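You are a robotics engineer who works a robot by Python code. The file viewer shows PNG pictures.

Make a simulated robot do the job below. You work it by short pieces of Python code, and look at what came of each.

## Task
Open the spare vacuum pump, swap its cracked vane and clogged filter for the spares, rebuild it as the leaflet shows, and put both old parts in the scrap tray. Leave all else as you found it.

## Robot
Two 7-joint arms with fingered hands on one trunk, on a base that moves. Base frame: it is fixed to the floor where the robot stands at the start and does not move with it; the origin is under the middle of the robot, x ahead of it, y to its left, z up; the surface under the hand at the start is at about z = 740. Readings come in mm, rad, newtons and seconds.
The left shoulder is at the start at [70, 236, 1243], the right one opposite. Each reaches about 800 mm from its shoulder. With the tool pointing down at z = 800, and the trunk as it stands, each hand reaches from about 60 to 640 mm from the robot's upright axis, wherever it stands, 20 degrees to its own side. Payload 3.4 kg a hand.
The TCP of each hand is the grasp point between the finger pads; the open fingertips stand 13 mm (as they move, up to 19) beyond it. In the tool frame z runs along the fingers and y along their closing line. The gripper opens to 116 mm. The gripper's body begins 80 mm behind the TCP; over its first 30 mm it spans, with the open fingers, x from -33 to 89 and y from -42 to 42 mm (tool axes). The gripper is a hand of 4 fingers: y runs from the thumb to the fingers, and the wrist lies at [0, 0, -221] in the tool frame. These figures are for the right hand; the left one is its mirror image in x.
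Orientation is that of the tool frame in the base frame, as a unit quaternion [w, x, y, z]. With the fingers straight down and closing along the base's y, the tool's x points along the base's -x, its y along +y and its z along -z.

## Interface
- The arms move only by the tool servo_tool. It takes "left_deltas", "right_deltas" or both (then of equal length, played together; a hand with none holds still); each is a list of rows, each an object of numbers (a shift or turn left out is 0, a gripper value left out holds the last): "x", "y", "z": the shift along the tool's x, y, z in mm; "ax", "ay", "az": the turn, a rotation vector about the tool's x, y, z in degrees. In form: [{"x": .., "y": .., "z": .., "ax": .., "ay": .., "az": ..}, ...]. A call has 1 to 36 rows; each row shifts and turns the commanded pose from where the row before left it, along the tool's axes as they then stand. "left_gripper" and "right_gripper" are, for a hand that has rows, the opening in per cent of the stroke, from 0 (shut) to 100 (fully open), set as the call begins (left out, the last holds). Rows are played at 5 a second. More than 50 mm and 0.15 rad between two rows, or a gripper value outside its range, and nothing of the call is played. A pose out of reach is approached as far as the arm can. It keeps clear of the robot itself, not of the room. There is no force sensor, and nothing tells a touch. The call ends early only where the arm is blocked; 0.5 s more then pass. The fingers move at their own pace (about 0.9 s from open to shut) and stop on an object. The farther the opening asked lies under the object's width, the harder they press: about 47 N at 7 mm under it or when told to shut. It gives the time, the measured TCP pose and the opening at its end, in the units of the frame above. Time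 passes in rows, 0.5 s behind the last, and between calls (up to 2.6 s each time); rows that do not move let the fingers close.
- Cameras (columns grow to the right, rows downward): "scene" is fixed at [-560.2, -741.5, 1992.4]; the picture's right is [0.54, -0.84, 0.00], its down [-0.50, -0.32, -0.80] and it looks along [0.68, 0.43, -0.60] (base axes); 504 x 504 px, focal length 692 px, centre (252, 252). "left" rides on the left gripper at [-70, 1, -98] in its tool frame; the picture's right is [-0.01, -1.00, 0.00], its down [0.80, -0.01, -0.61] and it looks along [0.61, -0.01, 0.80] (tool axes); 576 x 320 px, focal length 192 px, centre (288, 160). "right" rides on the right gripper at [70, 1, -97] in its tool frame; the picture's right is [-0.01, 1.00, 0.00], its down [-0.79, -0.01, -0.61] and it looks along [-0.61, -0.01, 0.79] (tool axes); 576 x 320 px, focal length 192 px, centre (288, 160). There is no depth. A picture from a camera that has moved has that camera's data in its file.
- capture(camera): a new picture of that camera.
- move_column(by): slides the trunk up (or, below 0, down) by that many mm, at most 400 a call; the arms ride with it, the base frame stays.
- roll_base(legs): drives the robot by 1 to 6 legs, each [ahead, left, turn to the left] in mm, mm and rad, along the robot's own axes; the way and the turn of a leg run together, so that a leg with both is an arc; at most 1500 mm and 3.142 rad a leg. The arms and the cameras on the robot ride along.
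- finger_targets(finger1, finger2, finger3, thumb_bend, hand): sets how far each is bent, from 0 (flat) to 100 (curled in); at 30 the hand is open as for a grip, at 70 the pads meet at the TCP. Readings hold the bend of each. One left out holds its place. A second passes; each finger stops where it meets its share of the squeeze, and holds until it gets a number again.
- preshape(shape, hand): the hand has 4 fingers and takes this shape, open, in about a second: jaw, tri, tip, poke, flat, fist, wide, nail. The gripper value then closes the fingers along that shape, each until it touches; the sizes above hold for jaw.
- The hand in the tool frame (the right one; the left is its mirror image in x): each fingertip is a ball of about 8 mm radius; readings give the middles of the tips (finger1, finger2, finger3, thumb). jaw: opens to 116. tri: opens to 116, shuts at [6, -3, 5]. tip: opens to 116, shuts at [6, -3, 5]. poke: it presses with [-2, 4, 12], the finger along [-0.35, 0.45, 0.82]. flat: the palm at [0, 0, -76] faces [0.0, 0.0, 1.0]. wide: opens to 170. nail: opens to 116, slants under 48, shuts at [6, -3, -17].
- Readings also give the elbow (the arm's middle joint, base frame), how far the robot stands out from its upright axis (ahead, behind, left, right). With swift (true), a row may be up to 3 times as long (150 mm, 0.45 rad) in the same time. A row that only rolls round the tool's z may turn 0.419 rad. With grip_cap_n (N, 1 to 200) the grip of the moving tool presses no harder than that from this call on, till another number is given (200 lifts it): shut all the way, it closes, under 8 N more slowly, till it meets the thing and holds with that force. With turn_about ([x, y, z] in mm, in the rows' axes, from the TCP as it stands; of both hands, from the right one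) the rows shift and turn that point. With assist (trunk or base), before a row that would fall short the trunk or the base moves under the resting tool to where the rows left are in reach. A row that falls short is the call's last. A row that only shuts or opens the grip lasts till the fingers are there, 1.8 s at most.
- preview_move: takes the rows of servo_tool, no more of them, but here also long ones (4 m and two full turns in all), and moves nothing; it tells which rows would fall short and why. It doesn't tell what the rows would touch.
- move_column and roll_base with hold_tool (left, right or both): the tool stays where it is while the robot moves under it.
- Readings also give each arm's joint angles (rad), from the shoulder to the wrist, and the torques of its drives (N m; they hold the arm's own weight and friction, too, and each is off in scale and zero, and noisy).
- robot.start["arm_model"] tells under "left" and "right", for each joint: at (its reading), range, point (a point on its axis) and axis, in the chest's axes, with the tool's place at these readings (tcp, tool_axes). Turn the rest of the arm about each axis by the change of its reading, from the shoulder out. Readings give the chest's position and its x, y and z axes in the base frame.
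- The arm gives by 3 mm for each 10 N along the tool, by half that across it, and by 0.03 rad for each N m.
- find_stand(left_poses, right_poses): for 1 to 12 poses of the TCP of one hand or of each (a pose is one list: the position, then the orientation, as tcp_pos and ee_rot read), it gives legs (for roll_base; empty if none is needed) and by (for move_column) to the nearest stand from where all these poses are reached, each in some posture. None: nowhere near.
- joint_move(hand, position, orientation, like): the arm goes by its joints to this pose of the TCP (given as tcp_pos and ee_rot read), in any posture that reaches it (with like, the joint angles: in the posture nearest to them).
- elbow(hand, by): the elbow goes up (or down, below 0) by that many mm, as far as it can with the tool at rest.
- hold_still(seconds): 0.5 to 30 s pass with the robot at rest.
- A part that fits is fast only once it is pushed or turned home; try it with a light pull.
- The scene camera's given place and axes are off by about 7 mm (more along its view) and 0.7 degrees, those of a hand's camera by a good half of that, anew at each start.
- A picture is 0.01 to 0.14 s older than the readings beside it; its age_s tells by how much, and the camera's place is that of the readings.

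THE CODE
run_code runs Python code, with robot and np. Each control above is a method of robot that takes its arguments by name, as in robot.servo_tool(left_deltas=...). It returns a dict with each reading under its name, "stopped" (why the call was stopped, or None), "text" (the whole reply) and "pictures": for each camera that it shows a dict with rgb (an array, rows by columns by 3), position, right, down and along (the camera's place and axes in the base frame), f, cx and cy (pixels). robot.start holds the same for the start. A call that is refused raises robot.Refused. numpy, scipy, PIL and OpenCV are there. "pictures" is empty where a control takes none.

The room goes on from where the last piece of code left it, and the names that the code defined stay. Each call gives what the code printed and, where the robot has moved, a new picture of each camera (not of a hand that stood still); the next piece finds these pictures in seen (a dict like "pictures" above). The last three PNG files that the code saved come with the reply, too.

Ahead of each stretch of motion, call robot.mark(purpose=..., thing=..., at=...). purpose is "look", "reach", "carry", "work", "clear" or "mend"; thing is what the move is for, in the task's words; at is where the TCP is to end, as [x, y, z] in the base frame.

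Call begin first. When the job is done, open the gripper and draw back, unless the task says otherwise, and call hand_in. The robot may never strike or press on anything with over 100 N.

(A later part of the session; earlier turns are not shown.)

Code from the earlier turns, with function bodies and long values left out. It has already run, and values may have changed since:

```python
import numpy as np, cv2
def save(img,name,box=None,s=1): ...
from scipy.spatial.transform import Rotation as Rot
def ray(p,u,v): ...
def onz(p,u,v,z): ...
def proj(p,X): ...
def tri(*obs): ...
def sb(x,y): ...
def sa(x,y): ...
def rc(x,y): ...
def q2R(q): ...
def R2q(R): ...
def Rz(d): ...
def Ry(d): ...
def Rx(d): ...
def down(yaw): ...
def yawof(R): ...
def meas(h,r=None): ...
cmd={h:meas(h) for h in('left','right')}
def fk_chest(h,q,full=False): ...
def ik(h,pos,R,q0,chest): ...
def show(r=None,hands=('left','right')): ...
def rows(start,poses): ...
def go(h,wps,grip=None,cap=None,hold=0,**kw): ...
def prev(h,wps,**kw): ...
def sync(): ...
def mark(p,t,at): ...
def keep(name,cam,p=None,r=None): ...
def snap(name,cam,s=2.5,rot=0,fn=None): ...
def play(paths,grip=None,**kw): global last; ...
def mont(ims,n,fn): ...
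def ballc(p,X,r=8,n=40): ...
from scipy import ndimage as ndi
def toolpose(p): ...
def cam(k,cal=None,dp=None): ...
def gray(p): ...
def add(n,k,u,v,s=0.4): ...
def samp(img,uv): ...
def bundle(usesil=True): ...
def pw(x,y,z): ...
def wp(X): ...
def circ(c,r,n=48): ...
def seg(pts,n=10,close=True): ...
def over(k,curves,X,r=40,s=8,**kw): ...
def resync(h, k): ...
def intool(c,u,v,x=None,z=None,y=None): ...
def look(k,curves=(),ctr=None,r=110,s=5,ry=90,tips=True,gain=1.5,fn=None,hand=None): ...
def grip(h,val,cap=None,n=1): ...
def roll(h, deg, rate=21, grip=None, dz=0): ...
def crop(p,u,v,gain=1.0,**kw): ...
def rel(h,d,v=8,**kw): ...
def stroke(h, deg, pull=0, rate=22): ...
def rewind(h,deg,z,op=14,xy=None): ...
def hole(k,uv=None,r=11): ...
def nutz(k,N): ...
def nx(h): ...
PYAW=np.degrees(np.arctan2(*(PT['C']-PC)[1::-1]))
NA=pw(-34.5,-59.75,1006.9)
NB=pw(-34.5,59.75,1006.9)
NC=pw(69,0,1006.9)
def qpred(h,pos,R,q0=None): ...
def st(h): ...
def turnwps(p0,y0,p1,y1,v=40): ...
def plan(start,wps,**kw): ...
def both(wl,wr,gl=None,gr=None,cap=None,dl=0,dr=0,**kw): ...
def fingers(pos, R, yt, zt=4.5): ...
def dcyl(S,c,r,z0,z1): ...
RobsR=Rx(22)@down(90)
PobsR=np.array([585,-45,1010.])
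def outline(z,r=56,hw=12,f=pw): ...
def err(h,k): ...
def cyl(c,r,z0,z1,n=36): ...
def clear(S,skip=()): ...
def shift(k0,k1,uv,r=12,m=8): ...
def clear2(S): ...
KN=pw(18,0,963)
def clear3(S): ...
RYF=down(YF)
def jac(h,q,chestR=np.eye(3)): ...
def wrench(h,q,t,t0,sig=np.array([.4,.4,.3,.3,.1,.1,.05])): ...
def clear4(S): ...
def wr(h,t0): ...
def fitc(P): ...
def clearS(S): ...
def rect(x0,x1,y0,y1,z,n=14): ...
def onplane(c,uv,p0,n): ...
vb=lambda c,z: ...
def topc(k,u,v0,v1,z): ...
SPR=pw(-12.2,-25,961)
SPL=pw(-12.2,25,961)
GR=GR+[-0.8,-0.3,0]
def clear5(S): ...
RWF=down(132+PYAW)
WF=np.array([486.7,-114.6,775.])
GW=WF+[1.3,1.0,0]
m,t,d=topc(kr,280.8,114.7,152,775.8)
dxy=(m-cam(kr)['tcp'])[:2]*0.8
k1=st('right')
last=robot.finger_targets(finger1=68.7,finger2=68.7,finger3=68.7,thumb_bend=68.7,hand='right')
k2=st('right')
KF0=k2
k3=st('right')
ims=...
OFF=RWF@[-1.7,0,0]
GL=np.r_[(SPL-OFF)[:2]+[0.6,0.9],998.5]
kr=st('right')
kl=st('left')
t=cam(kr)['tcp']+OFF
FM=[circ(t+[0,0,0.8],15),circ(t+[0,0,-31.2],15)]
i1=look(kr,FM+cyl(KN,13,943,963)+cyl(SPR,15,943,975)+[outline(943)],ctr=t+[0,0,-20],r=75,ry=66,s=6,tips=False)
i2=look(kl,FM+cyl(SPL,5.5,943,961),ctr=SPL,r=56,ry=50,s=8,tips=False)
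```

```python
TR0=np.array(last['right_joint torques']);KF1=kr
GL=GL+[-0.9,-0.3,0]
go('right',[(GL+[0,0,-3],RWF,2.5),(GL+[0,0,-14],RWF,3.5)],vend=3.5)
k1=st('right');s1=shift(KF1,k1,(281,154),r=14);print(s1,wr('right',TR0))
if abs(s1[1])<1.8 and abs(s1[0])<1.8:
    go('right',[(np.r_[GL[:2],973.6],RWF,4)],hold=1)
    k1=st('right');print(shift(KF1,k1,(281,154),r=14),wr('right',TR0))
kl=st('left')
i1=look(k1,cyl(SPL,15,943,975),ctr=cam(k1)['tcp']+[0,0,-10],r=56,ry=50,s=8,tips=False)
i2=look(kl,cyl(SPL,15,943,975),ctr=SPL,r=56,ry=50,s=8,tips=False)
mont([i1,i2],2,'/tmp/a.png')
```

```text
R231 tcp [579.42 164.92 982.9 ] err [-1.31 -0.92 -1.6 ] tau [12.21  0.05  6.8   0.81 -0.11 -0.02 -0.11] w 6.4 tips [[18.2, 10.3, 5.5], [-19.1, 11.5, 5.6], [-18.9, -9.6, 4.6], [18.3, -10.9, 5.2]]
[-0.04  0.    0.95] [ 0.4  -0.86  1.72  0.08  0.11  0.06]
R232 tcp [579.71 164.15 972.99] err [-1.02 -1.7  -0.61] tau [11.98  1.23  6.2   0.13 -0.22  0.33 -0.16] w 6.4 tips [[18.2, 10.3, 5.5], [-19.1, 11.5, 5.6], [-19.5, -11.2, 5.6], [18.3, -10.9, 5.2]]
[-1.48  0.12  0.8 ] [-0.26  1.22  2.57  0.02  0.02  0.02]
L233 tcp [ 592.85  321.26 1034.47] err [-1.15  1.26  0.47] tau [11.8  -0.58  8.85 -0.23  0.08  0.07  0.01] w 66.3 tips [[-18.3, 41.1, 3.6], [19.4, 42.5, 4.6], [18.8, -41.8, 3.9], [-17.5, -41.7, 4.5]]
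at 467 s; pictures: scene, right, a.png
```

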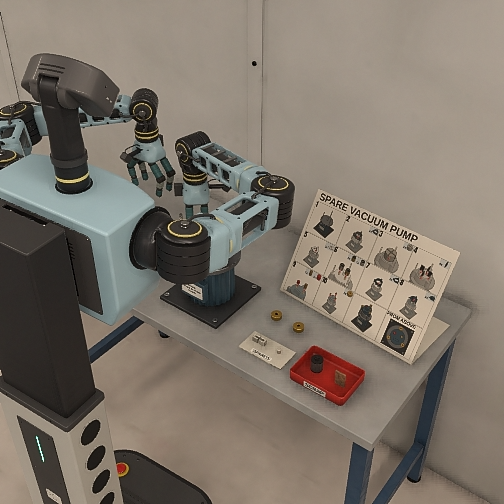

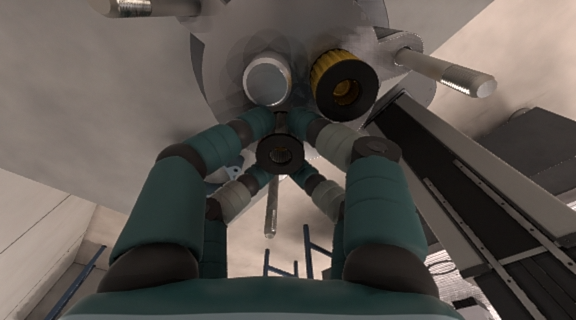

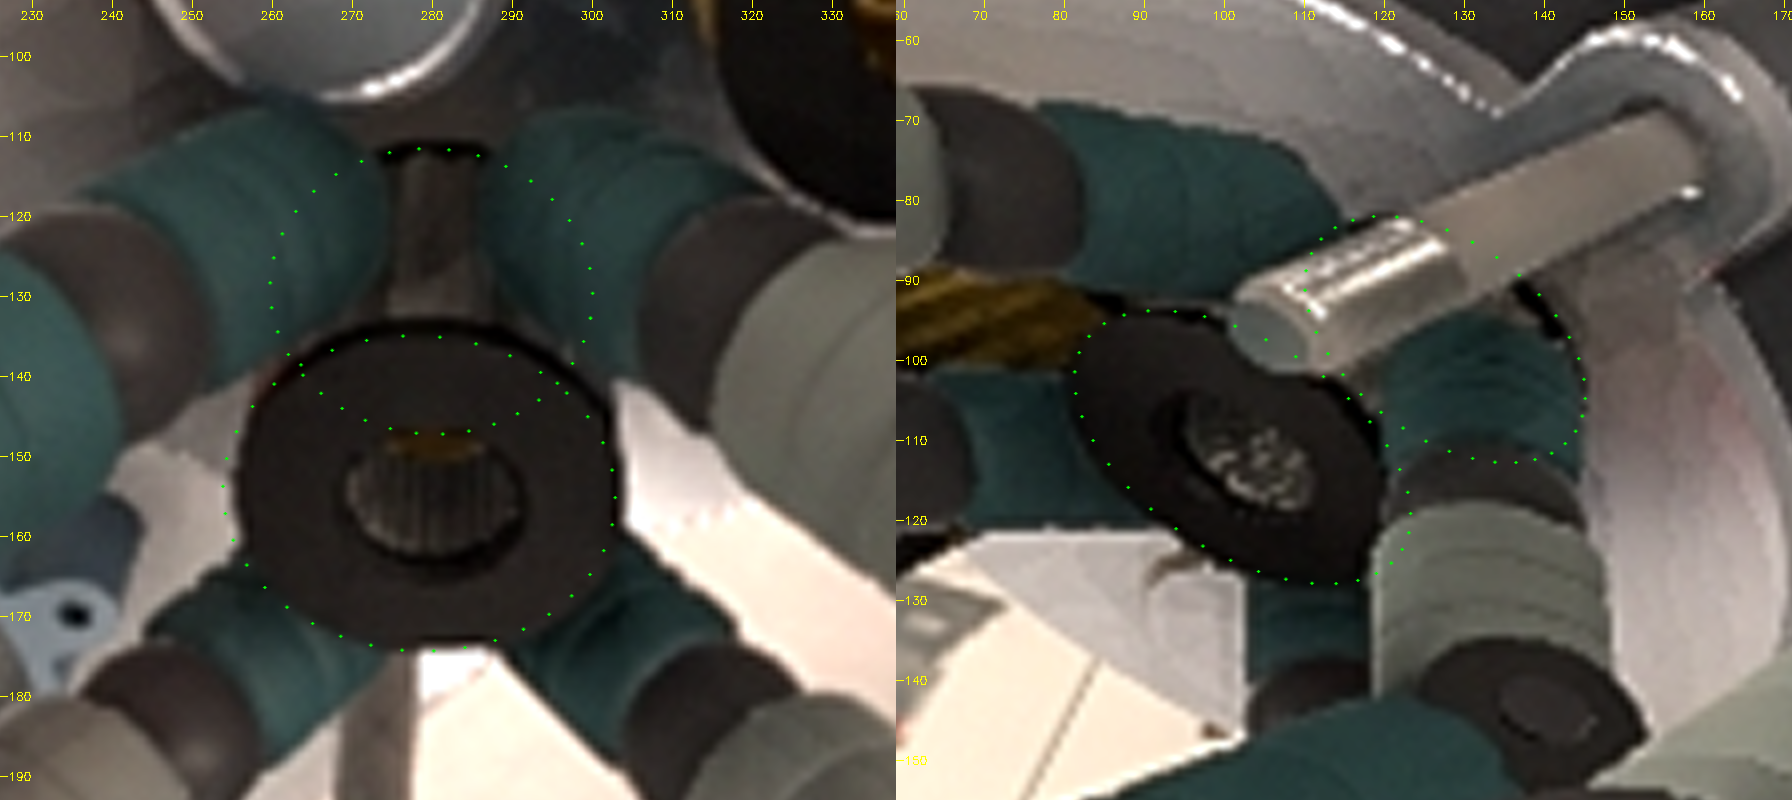

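```python
mark('clear','spare filter',PobsR)
go('right',[cmd['right']],grip=12,hold=2)
rel('right',[0,0,50],v=10,vend=10)
k2=st('right');kl=st('left')
i1=look(k2,cyl(SPR,15,943,975)+cyl(SPL,15,943,975),ctr=pw(-5,0,965),r=75,ry=66,s=6,tips=False)
i2=look(kl,cyl(SPR,15,943,975)+cyl(SPL,15,943,975),ctr=pw(-12,0,965),r=75,ry=66,s=6,tips=False)
i3=look(kl,(),ctr=[585,428,779],r=56,ry=50,s=8,tips=False)
mont([i1,i2,i3],2,'/tmp/a.png')
```

```text
R234 tcp [ 580.55  163.2  1022.98] err [-0.19 -2.65 -0.62] tau [13.31  0.04  7.12 -0.4   0.    0.08 -0.19] w 12.9 tips [[19.2, 14.3, 5.4], [-19.2, 15.0, 5.1], [-19.2, -14.4, 4.3], [18.3, -14.8, 5.2]]
L235 tcp [ 592.85  321.06 1034.47] err [-1.15  1.06  0.47] tau [11.79 -0.37  8.86 -0.07  0.05 -0.03 -0.02] w 66.3 tips [[-18.3, 41.1, 3.6], [19.4, 42.5, 4.6], [18.8, -41.8, 3.9], [-17.5, -41.7, 4.5]]
at 470 s; pictures: scene, right, a.png
```

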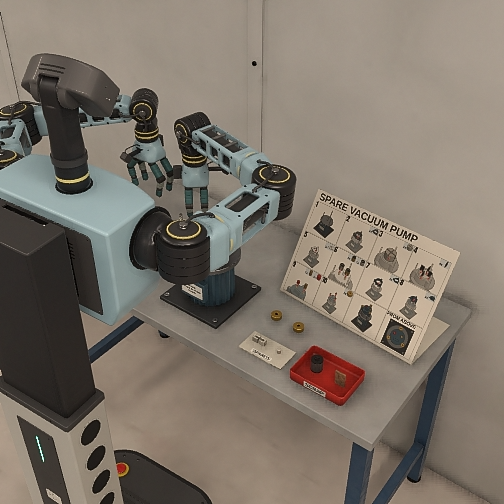

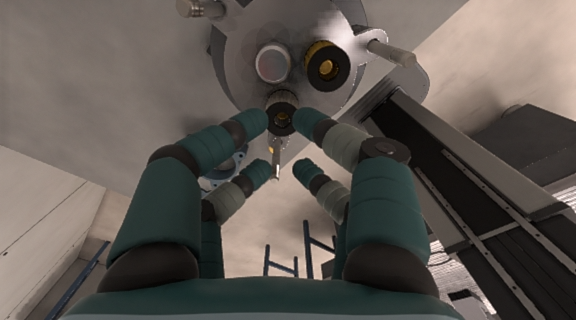

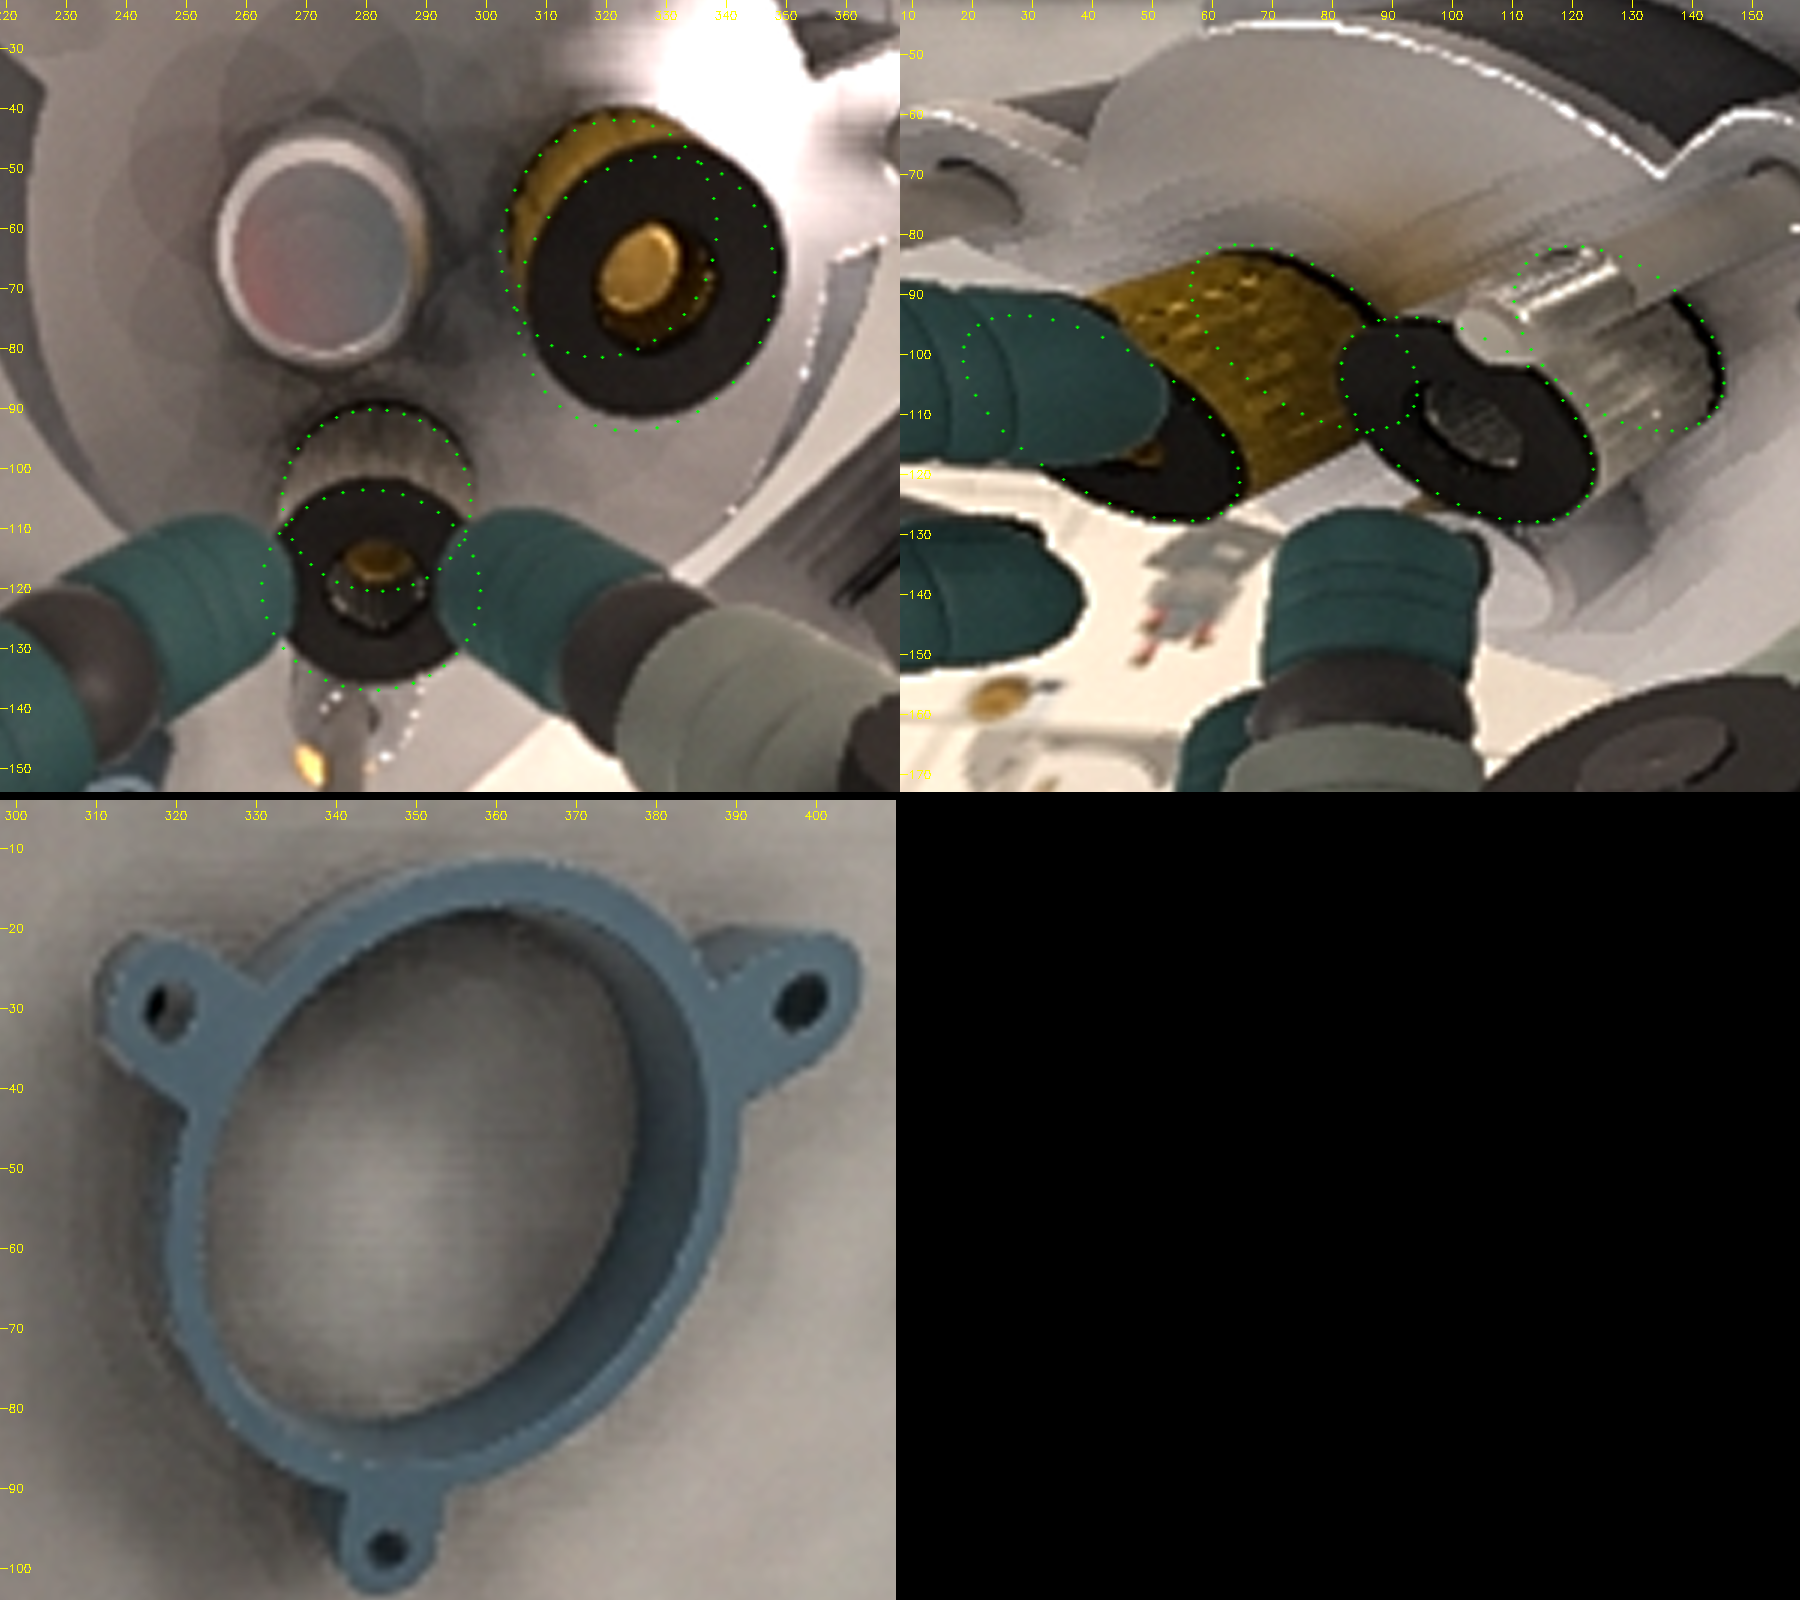

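```python
def holes_pose(P):
    P=np.array(P)[:,:2];c=P.mean(0);a=np.degrees(np.arctan2(*(P-c).T[::-1]));y=((a-[240,120,0]+180)%360-180)
    return c,y.mean(),np.linalg.norm(P-c,axis=1).round(1),y.round(1)
RC,RY,rr,yy=holes_pose([onz(cam(kl),*p,779) for p in ((319.3,30),(398.3,29.2),(346.5,97.8))]);print(RC,RY,rr,yy)
RRG=down(150+RY)
GRG=np.r_[RC+[0.8,-0.5],773.0]
mark('reach','filter ring',GRG)
wl=[(GRG+[0,-20,130],down(160+RY),28),(GRG+[0,0,60],RRG,22),(GRG+[0,0,26],RRG,12)]
prev('left',wl)
both(wl,[(np.array([580,100,1032.]),down(115),22),(PobsR,RobsR,25)],gl=100,gr=60)
kl=st('left')
def rout(c,yaw,z,hw=11): 
    f=lambda x,y,z_: np.r_[np.array(c[:2])+(Rz(yaw)@[x,y,0])[:2],z_]
    return outline(z,hw=hw,f=f)
look(kl,[rout(RC,RY,779)],r=200,ry=150,s=4,tips=False,gain=1.3,fn='/tmp/a.png');
```

```text
[586.91 428.88] -3.2526830932583835 [68.8 68.8 69.2] [-3.5 -3.1 -3.2]
every row is in reach
left fingertips at the last pose, as now bent (base frame): [[549.0, 406.0, 795.0], [580.0, 384.0, 795.0], [627.0, 454.0, 795.0], [596.0, 474.0, 795.0]]
L236 tcp [585.85 428.46 798.74] err [-1.87  0.08 -0.26] tau [10.45  2.26  7.69  0.73  0.01  0.05  0.  ] w 114.0 tips [[-19.2, 65.5, 3.1], [18.6, 65.6, 5.4], [19.3, -66.2, 4.1], [-18.2, -65.5, 4.8]]
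at 474 s; pictures: scene, right, left, a.png
```

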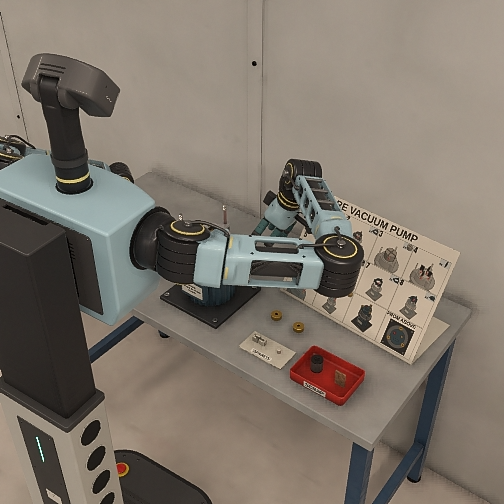

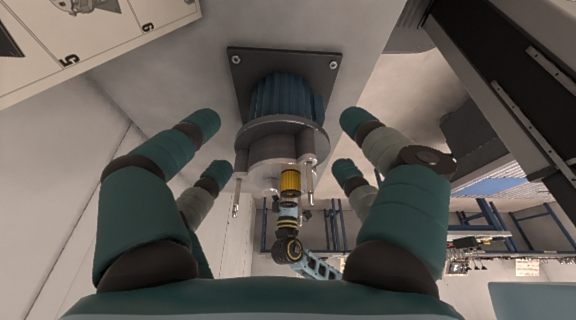

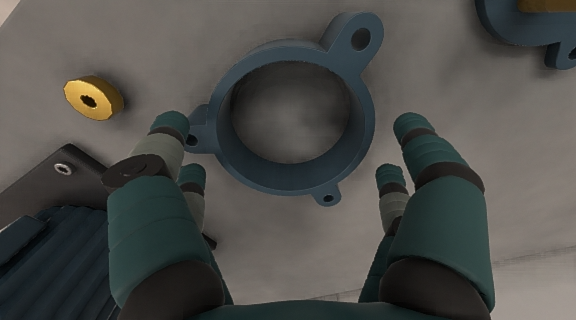

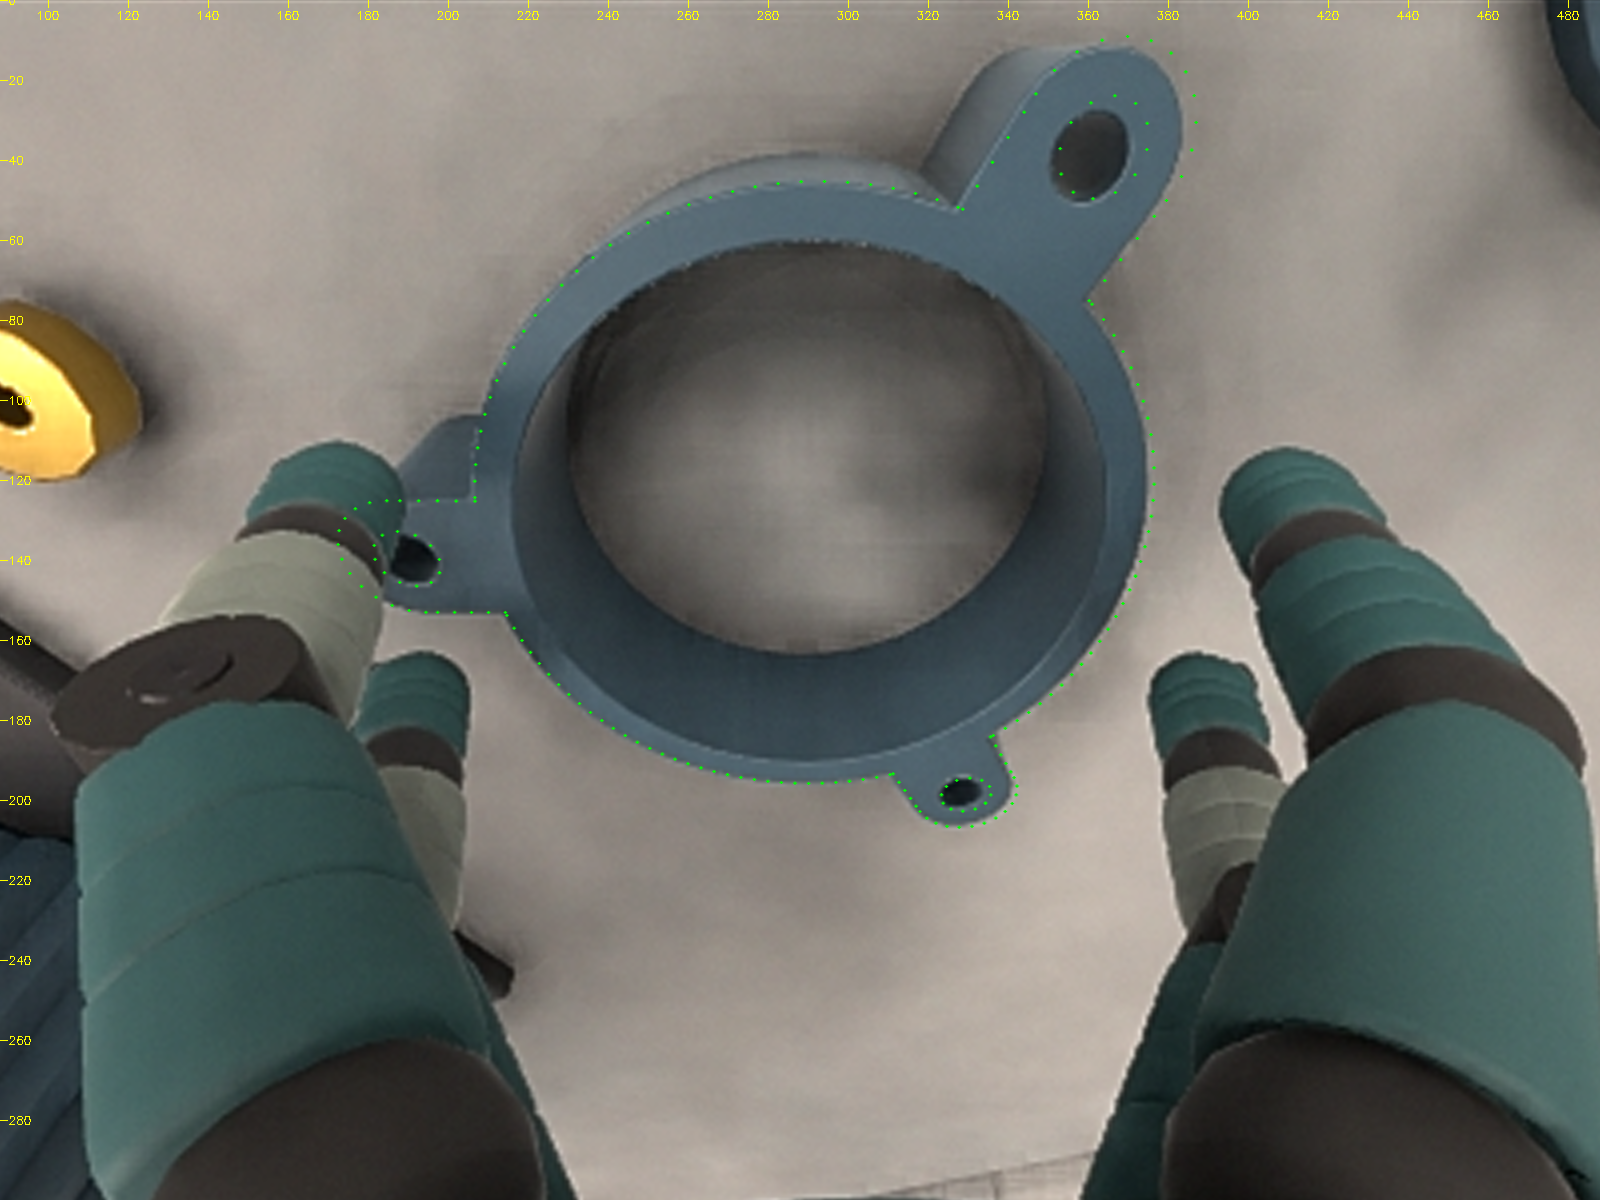

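```python
from scipy.optimize import least_squares
def fit_holes(k,uvs,z0,tilt=False):
    c=cam(k);H=69*np.array([[np.cos(a),np.sin(a),0] for a in np.radians([240,120,0])])
    def f(p):
        R=Rz(p[3])@(Rot.from_rotvec([p[4],p[5],0],degrees=True).as_matrix())
        return np.r_[(proj(c,p[:3]+H@R.T)-np.array(uvs)).ravel(),p[4:]*(0.5 if tilt else 50)]
    s=least_squares(f,np.r_[c['tcp'][:2],z0,PYAW,0,0]);return s.x,s.fun[:6].round(1)
p,r_=fit_holes(kl,[(191.7,139.8),(360.4,39),(328.2,198)],779);print(p,r_)
d=p[:3]-cam(kl)['tcp'];RY=p[3];RRG=down(150+RY)
GRG=cmd['left'][0]+[d[0],d[1],d[2]-5]
go('left',[(GRG+[0,0,14],RRG,7),(GRG,RRG,5)])
k1=st('left');TB1=np.array(last['left_joint torques'])
go('left',[(GRG,RRG)],grip=0,cap=12,hold=7)
k2=st('left');print(wr('left',TB1))
ims=[look(q,(),r=150,ry=130,s=3,tips=False,gain=1.3) for q in (k1,k2)]
mont(ims,2,'/tmp/a.png')
```

```text
[587.79 427.88 776.61  -3.02   0.    -0.  ] [-0.5  0.   0.1  0.3  0.4 -0.6]
L237 tcp [588.07 427.5  771.96] err [-1.58 -0.3   0.09] tau [10.54  1.55  7.64  0.88 -0.11 -0.34  0.12] w 114.1 tips [[-19.2, 65.5, 3.1], [18.6, 65.6, 5.4], [19.3, -66.2, 4.1], [-18.2, -65.5, 4.8]]
L238 tcp [588.48 428.03 770.78] err [-1.17  0.23 -1.09] tau [10.63  1.94  7.02  0.82  0.13  0.12  0.02] w 102.3 tips [[-19.1, 62.1, 5.4], [19.4, 59.0, 4.4], [19.2, -59.2, 4.4], [-19.1, -58.5, 5.7]]
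[ 2.12 -0.69 -1.79  0.06 -0.05  0.08]
at 478 s; pictures: scene, left, a.png
```

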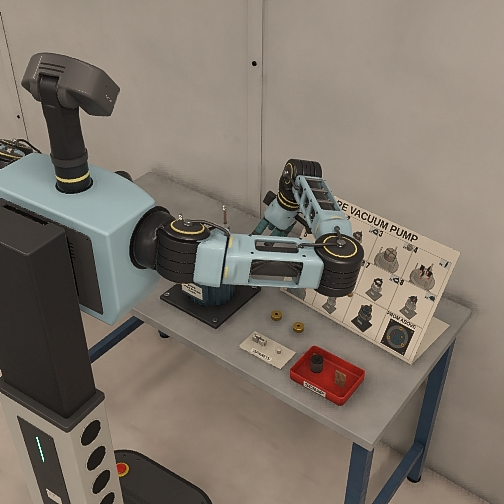

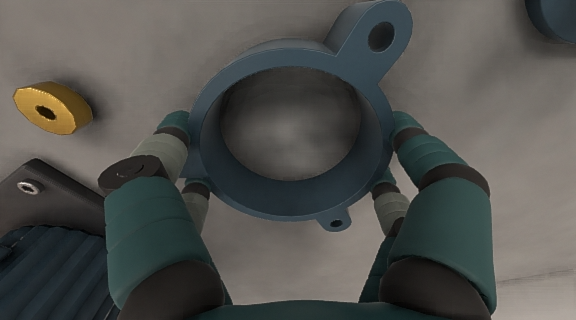

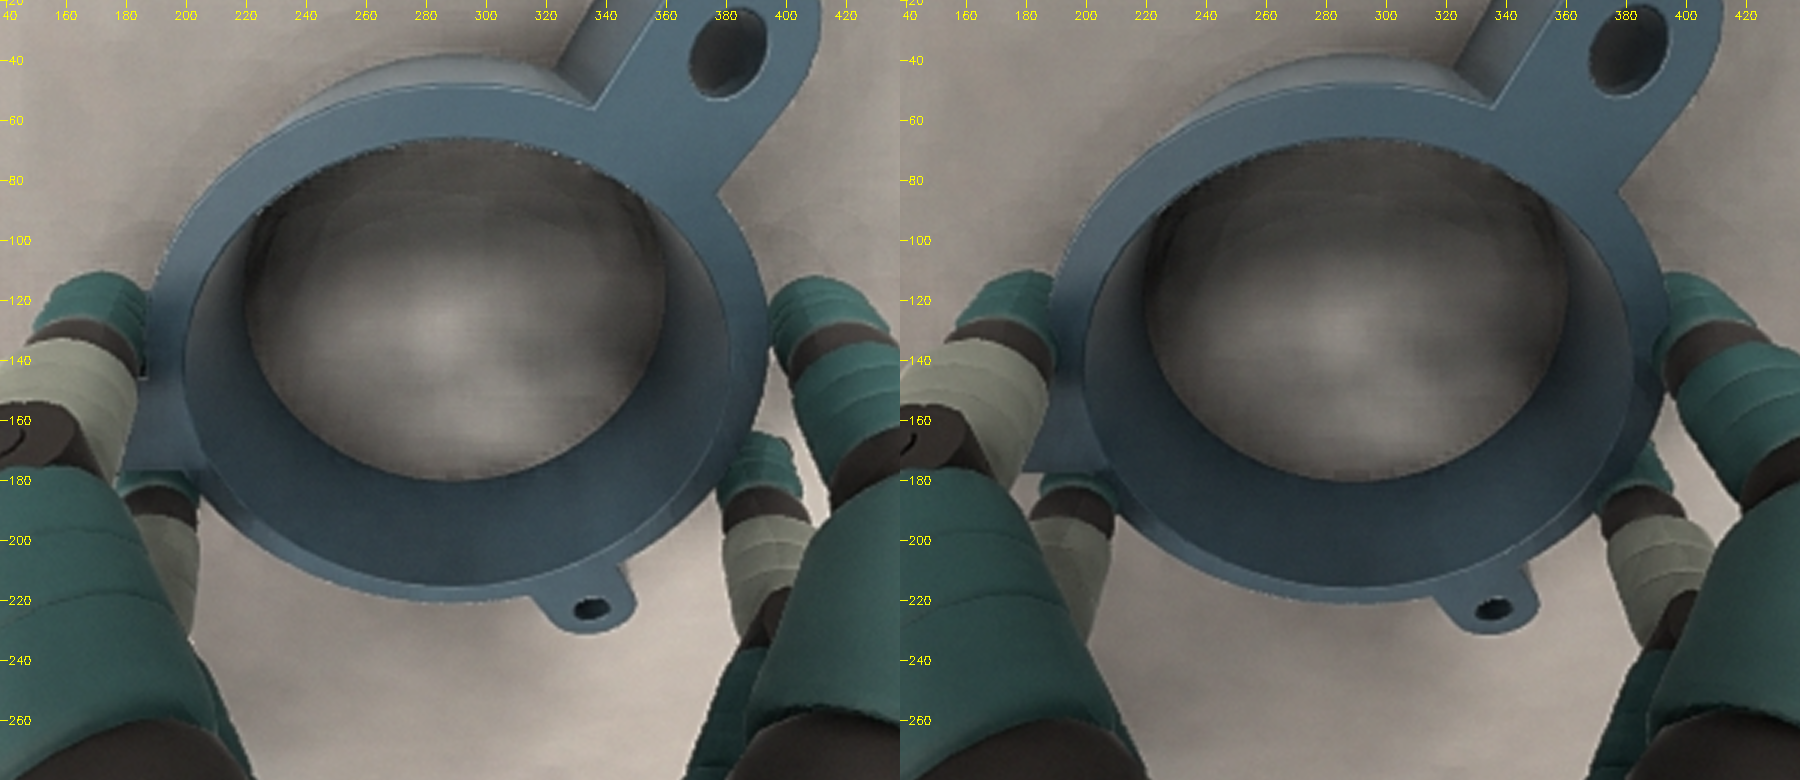

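```python
KRG0=k2
rp=[(380,37),(336,222),(336,58),(205,175)]
mark('carry','filter ring',pw(0,0,975))
go('left',[cmd['left'],(GRG+[0,0,18],RRG,5)],vend=5)
k3=st('left');print(wr('left',TB1));sh=[shift(KRG0,k3,p,r=10).round(2) for p in rp];print(sh)
look(k3,(),r=200,ry=150,s=3,tips=False,gain=1.3,fn='/tmp/a.png');
```

```text
L239 tcp [589.49 427.78 789.41] err [-0.17 -0.02 -0.46] tau [12.7   2.19  9.59  0.78  0.11  0.12 -0.05] w 102.3 tips [[-19.1, 62.1, 5.4], [19.4, 59.0, 4.4], [19.2, -59.2, 4.4], [-19.1, -58.5, 5.7]]
[ 1.61 -1.15 -8.19  0.14 -0.12  0.13]
[array([ 0.2 , -0.3 ,  0.98]), array([ 0.01, -0.53,  0.98]), array([ 0.01, -0.13,  0.94]), array([-0.1 , -0.14,  0.95])]
at 479 s; pictures: scene, left, a.png
```

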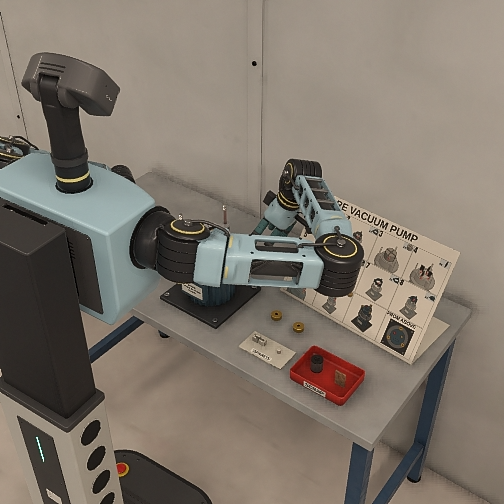

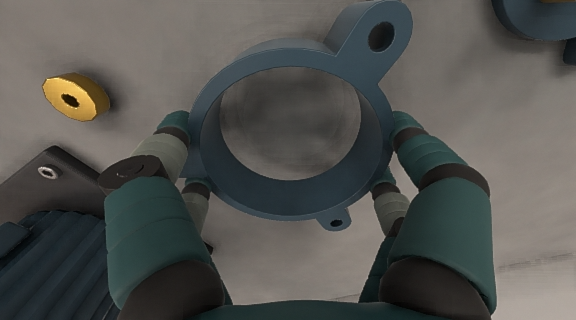

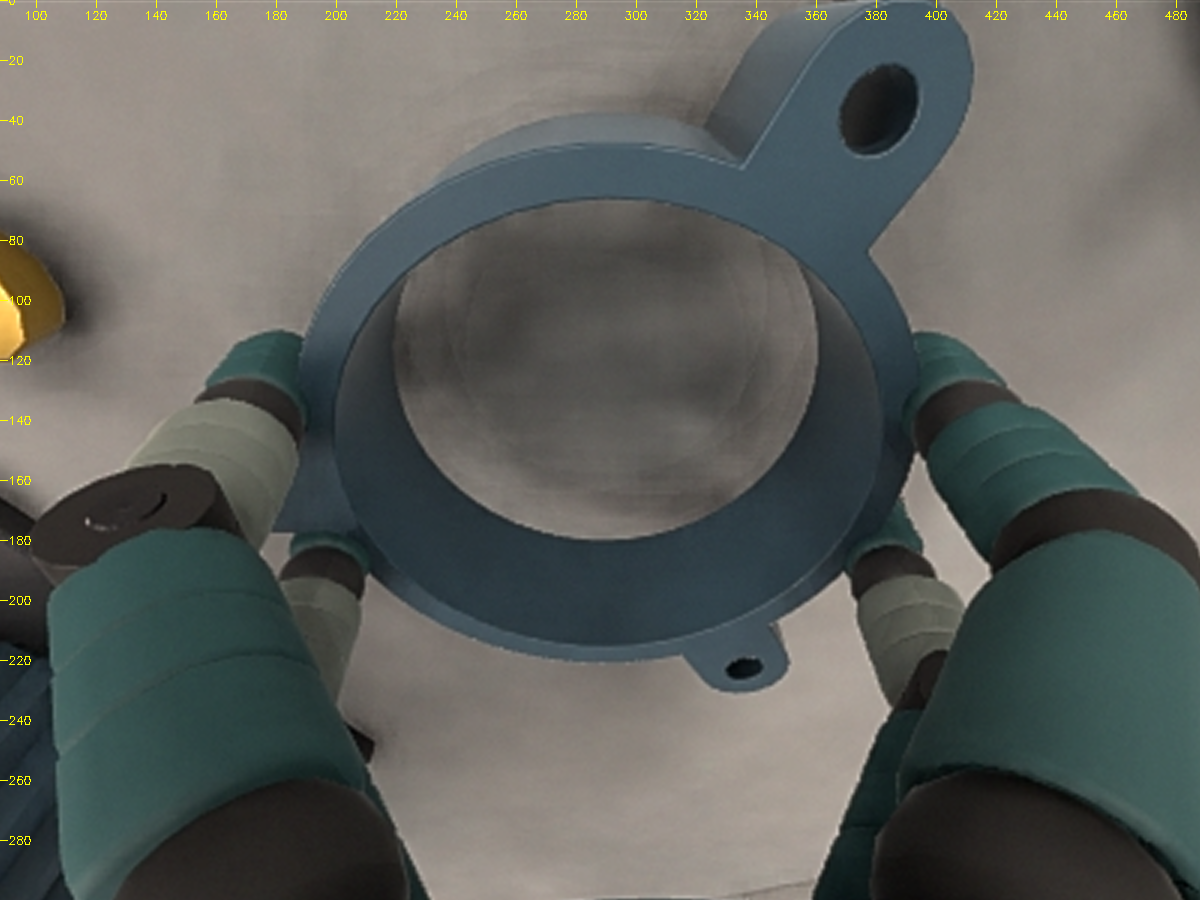

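```python
def edgepts(k,uv,nrm,w=3.0,thr=4.0,sig=0.7):
    im=cam(k)['rgb'].astype(float);im=np.stack([ndi.gaussian_filter(im[...,i],sig) for i in range(3)],-1)
    ts=np.arange(-w,w+.01,0.25);P=uv[:,None,:]+ts[None,:,None]*nrm[:,None,:]
    V=np.stack([ndi.map_coordinates(im[...,i],[P[...,1],P[...,0]],order=3,mode='nearest') for i in range(3)],-1)
    G=np.linalg.norm(np.gradient(V,0.25,axis=1),axis=-1);j=G[:,1:-1].argmax(1)+1;i=np.arange(len(j))
    ok=(G[i,j]>thr)&(G[i,j]>=G[i,j-1])&(G[i,j]>=G[i,j+1])&(uv[:,0]>3)&(uv[:,0]<572)&(uv[:,1]>3)&(uv[:,1]<316)
    d=0.5*(G[i,j-1]-G[i,j+1])/(G[i,j-1]-2*G[i,j]+G[i,j+1]-1e-9)
    return uv+(ts[j]+0.25*np.clip(d,-1,1))[:,None]*nrm,ok
def edgefit(k,model,p0,prior,ws=(4,2.5,1.5),thr=3.0):
    c=cam(k);p=np.array(p0,float);p0=p.copy()
    for w in ws:
        cs=[proj(c,q) for q in model(p)];N=[]
        for q in cs:
            t=np.gradient(q,axis=0);t/=np.linalg.norm(t,axis=1)[:,None];N.append(np.c_[-t[:,1],t[:,0]])
        N=np.vstack(N);E,ok=edgepts(k,np.vstack(cs),N,w,thr)
        f=lambda x: np.r_[(((proj(c,np.vstack(model(x)))-E)*N).sum(1))[ok],(x-p0)/np.array(prior)]
        s=least_squares(f,p,loss='soft_l1',f_scale=0.4);p=s.x
    return p,np.median(abs(s.fun[:ok.sum()])),ok.sum(),E[ok]
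def arc(c,r,a0,a1,n): t=np.radians(np.linspace(a0,a1,n));return np.array(c,float)+np.c_[r*np.cos(t),r*np.sin(t),0*t]
HOL=[69*np.array([np.cos(a),np.sin(a),0]) for a in np.radians([240,120,0])]
def ringmodel(p):
    R=Rz(p[3])@Rot.from_rotvec([p[4],p[5],0],degrees=True).as_matrix();ri,ro,h,rh=p[6:10]
    cv=[arc([0,0,0],ri,0,360,90),arc([0,0,0],ro,135,200,20),arc([0,0,0],ro,85,105,6),arc([0,0,0],ro,-75,-15,16),arc([0,0,-h],ri,-115,55,40),arc([0,0,-h],ro,135,175,12),arc(HOL[1],rh,0,360,24),arc(HOL[2],rh,0,360,12),arc(HOL[1],11,40,200,14),arc(HOL[2],11,-80,80,10)]
    return [p[:3]+q@R.T for q in cv]
c=cam(k3)
p,md,n,E=edgefit(k3,ringmodel,np.r_[c['tcp']+[0,0,5],RY,0,0,48.5,56,36,5],[3,3,3,3,2,2,2,1,3,1])
print(p.round(2),md,n);RINGP=p
RGt=c['R'].T@(p[:3]-c['tcp']);RGR=c['R'].T@Rz(p[3])@Rot.from_rotvec([p[4],p[5],0],degrees=True).as_matrix();print(RGt)
look(k3,ringmodel(p),r=150,ry=130,s=5,tips=False,gain=1.3,fn='/tmp/a.png');
```

```text
[588.4  427.85 795.6   -1.94   0.62   0.07  49.94  56.75  36.96   4.79] 0.1657482285254464 230
[-0.96  0.53 -6.19]
at 479 s; pictures: a.png
```

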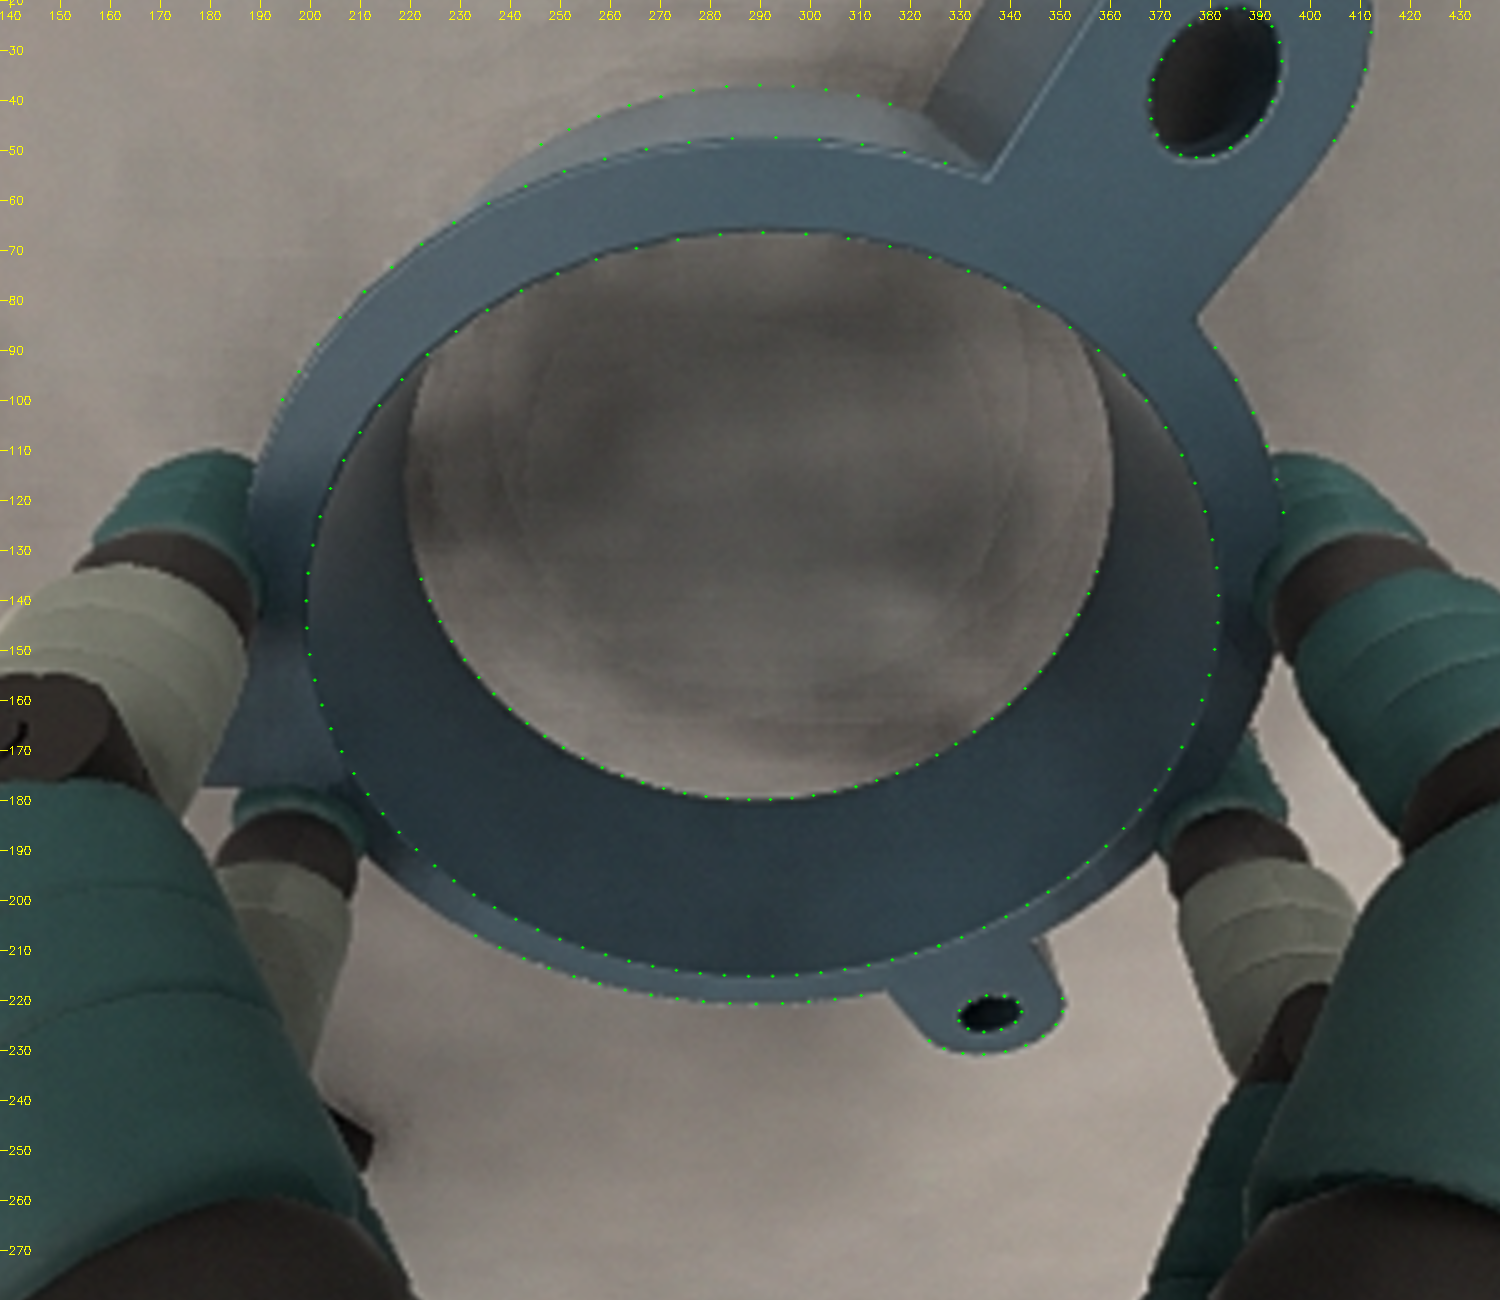

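```python
def yawof(R): return np.degrees(np.arctan2(-R[1,0],-R[0,0]))
dyaw=yawof(c['R'])-RINGP[3];print(yawof(c['R']),dyaw)
RRP=down(PYAW+dyaw)
HP=pw(0,0,1045.5)-RRP@RGt+[0.6,-0.3,0]
go('left',[(np.array([590,415,900.]),RRG,24),(np.array([590,350,1046.]),RRP,24),(HP+[0,25,6],RRP,20),(HP,RRP,7)])
kl=st('left');kr=st('right');print([shift(KRG0,kl,p,r=10).round(2) for p in rp])
c=cam(kl);print('ring top centre',wp(c['tcp']+c['R']@RGt),'yaw',yawof(c['R'])-dyaw)
STM=sum([cyl(n_,4,943,1002,12) for n_ in (NA,NB,NC)],[])
i1=look(kl,STM+[outline(943)]+cyl(KN,13,943,963),r=150,ry=130,s=3.3,tips=False,gain=1.3)
i2=look(kr,(),ctr=pw(0,0,1005),r=56,ry=52,s=8,tips=False,gain=1.5)
mont([i1,i2],2,'/tmp/a.png')
```

```text
146.88386063014266 148.82707645749628
L240 tcp [ 591.93  141.78 1038.64] err [-0.13  1.43 -0.67] tau [14.51 -0.43 10.51  0.2   0.02  0.05 -0.02] w 102.8 tips [[-18.6, 61.4, 5.0], [19.4, 59.0, 4.4], [18.5, -58.2, 4.5], [-17.8, -58.2, 4.4]]
R241 tcp [ 582.65  -46.87 1008.7 ] err [-2.35 -1.87 -1.3 ] tau [10.21  1.9   7.12  0.32  0.15 -0.2  -0.14] w 69.8 tips [[19.1, 42.7, 5.4], [-19.0, 42.2, 5.2], [-18.9, -42.0, 4.4], [17.7, -43.5, 4.5]]
[array([-0.24,  2.25,  0.85]), array([-0.04, -0.53,  0.97]), array([0.68, 1.  , 0.89]), array([ 0.39, -0.28,  0.8 ])]
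ring top centre [   0.4     1.17 1044.83] yaw -4.312566961181176
at 485 s; pictures: scene, left, a.png
```

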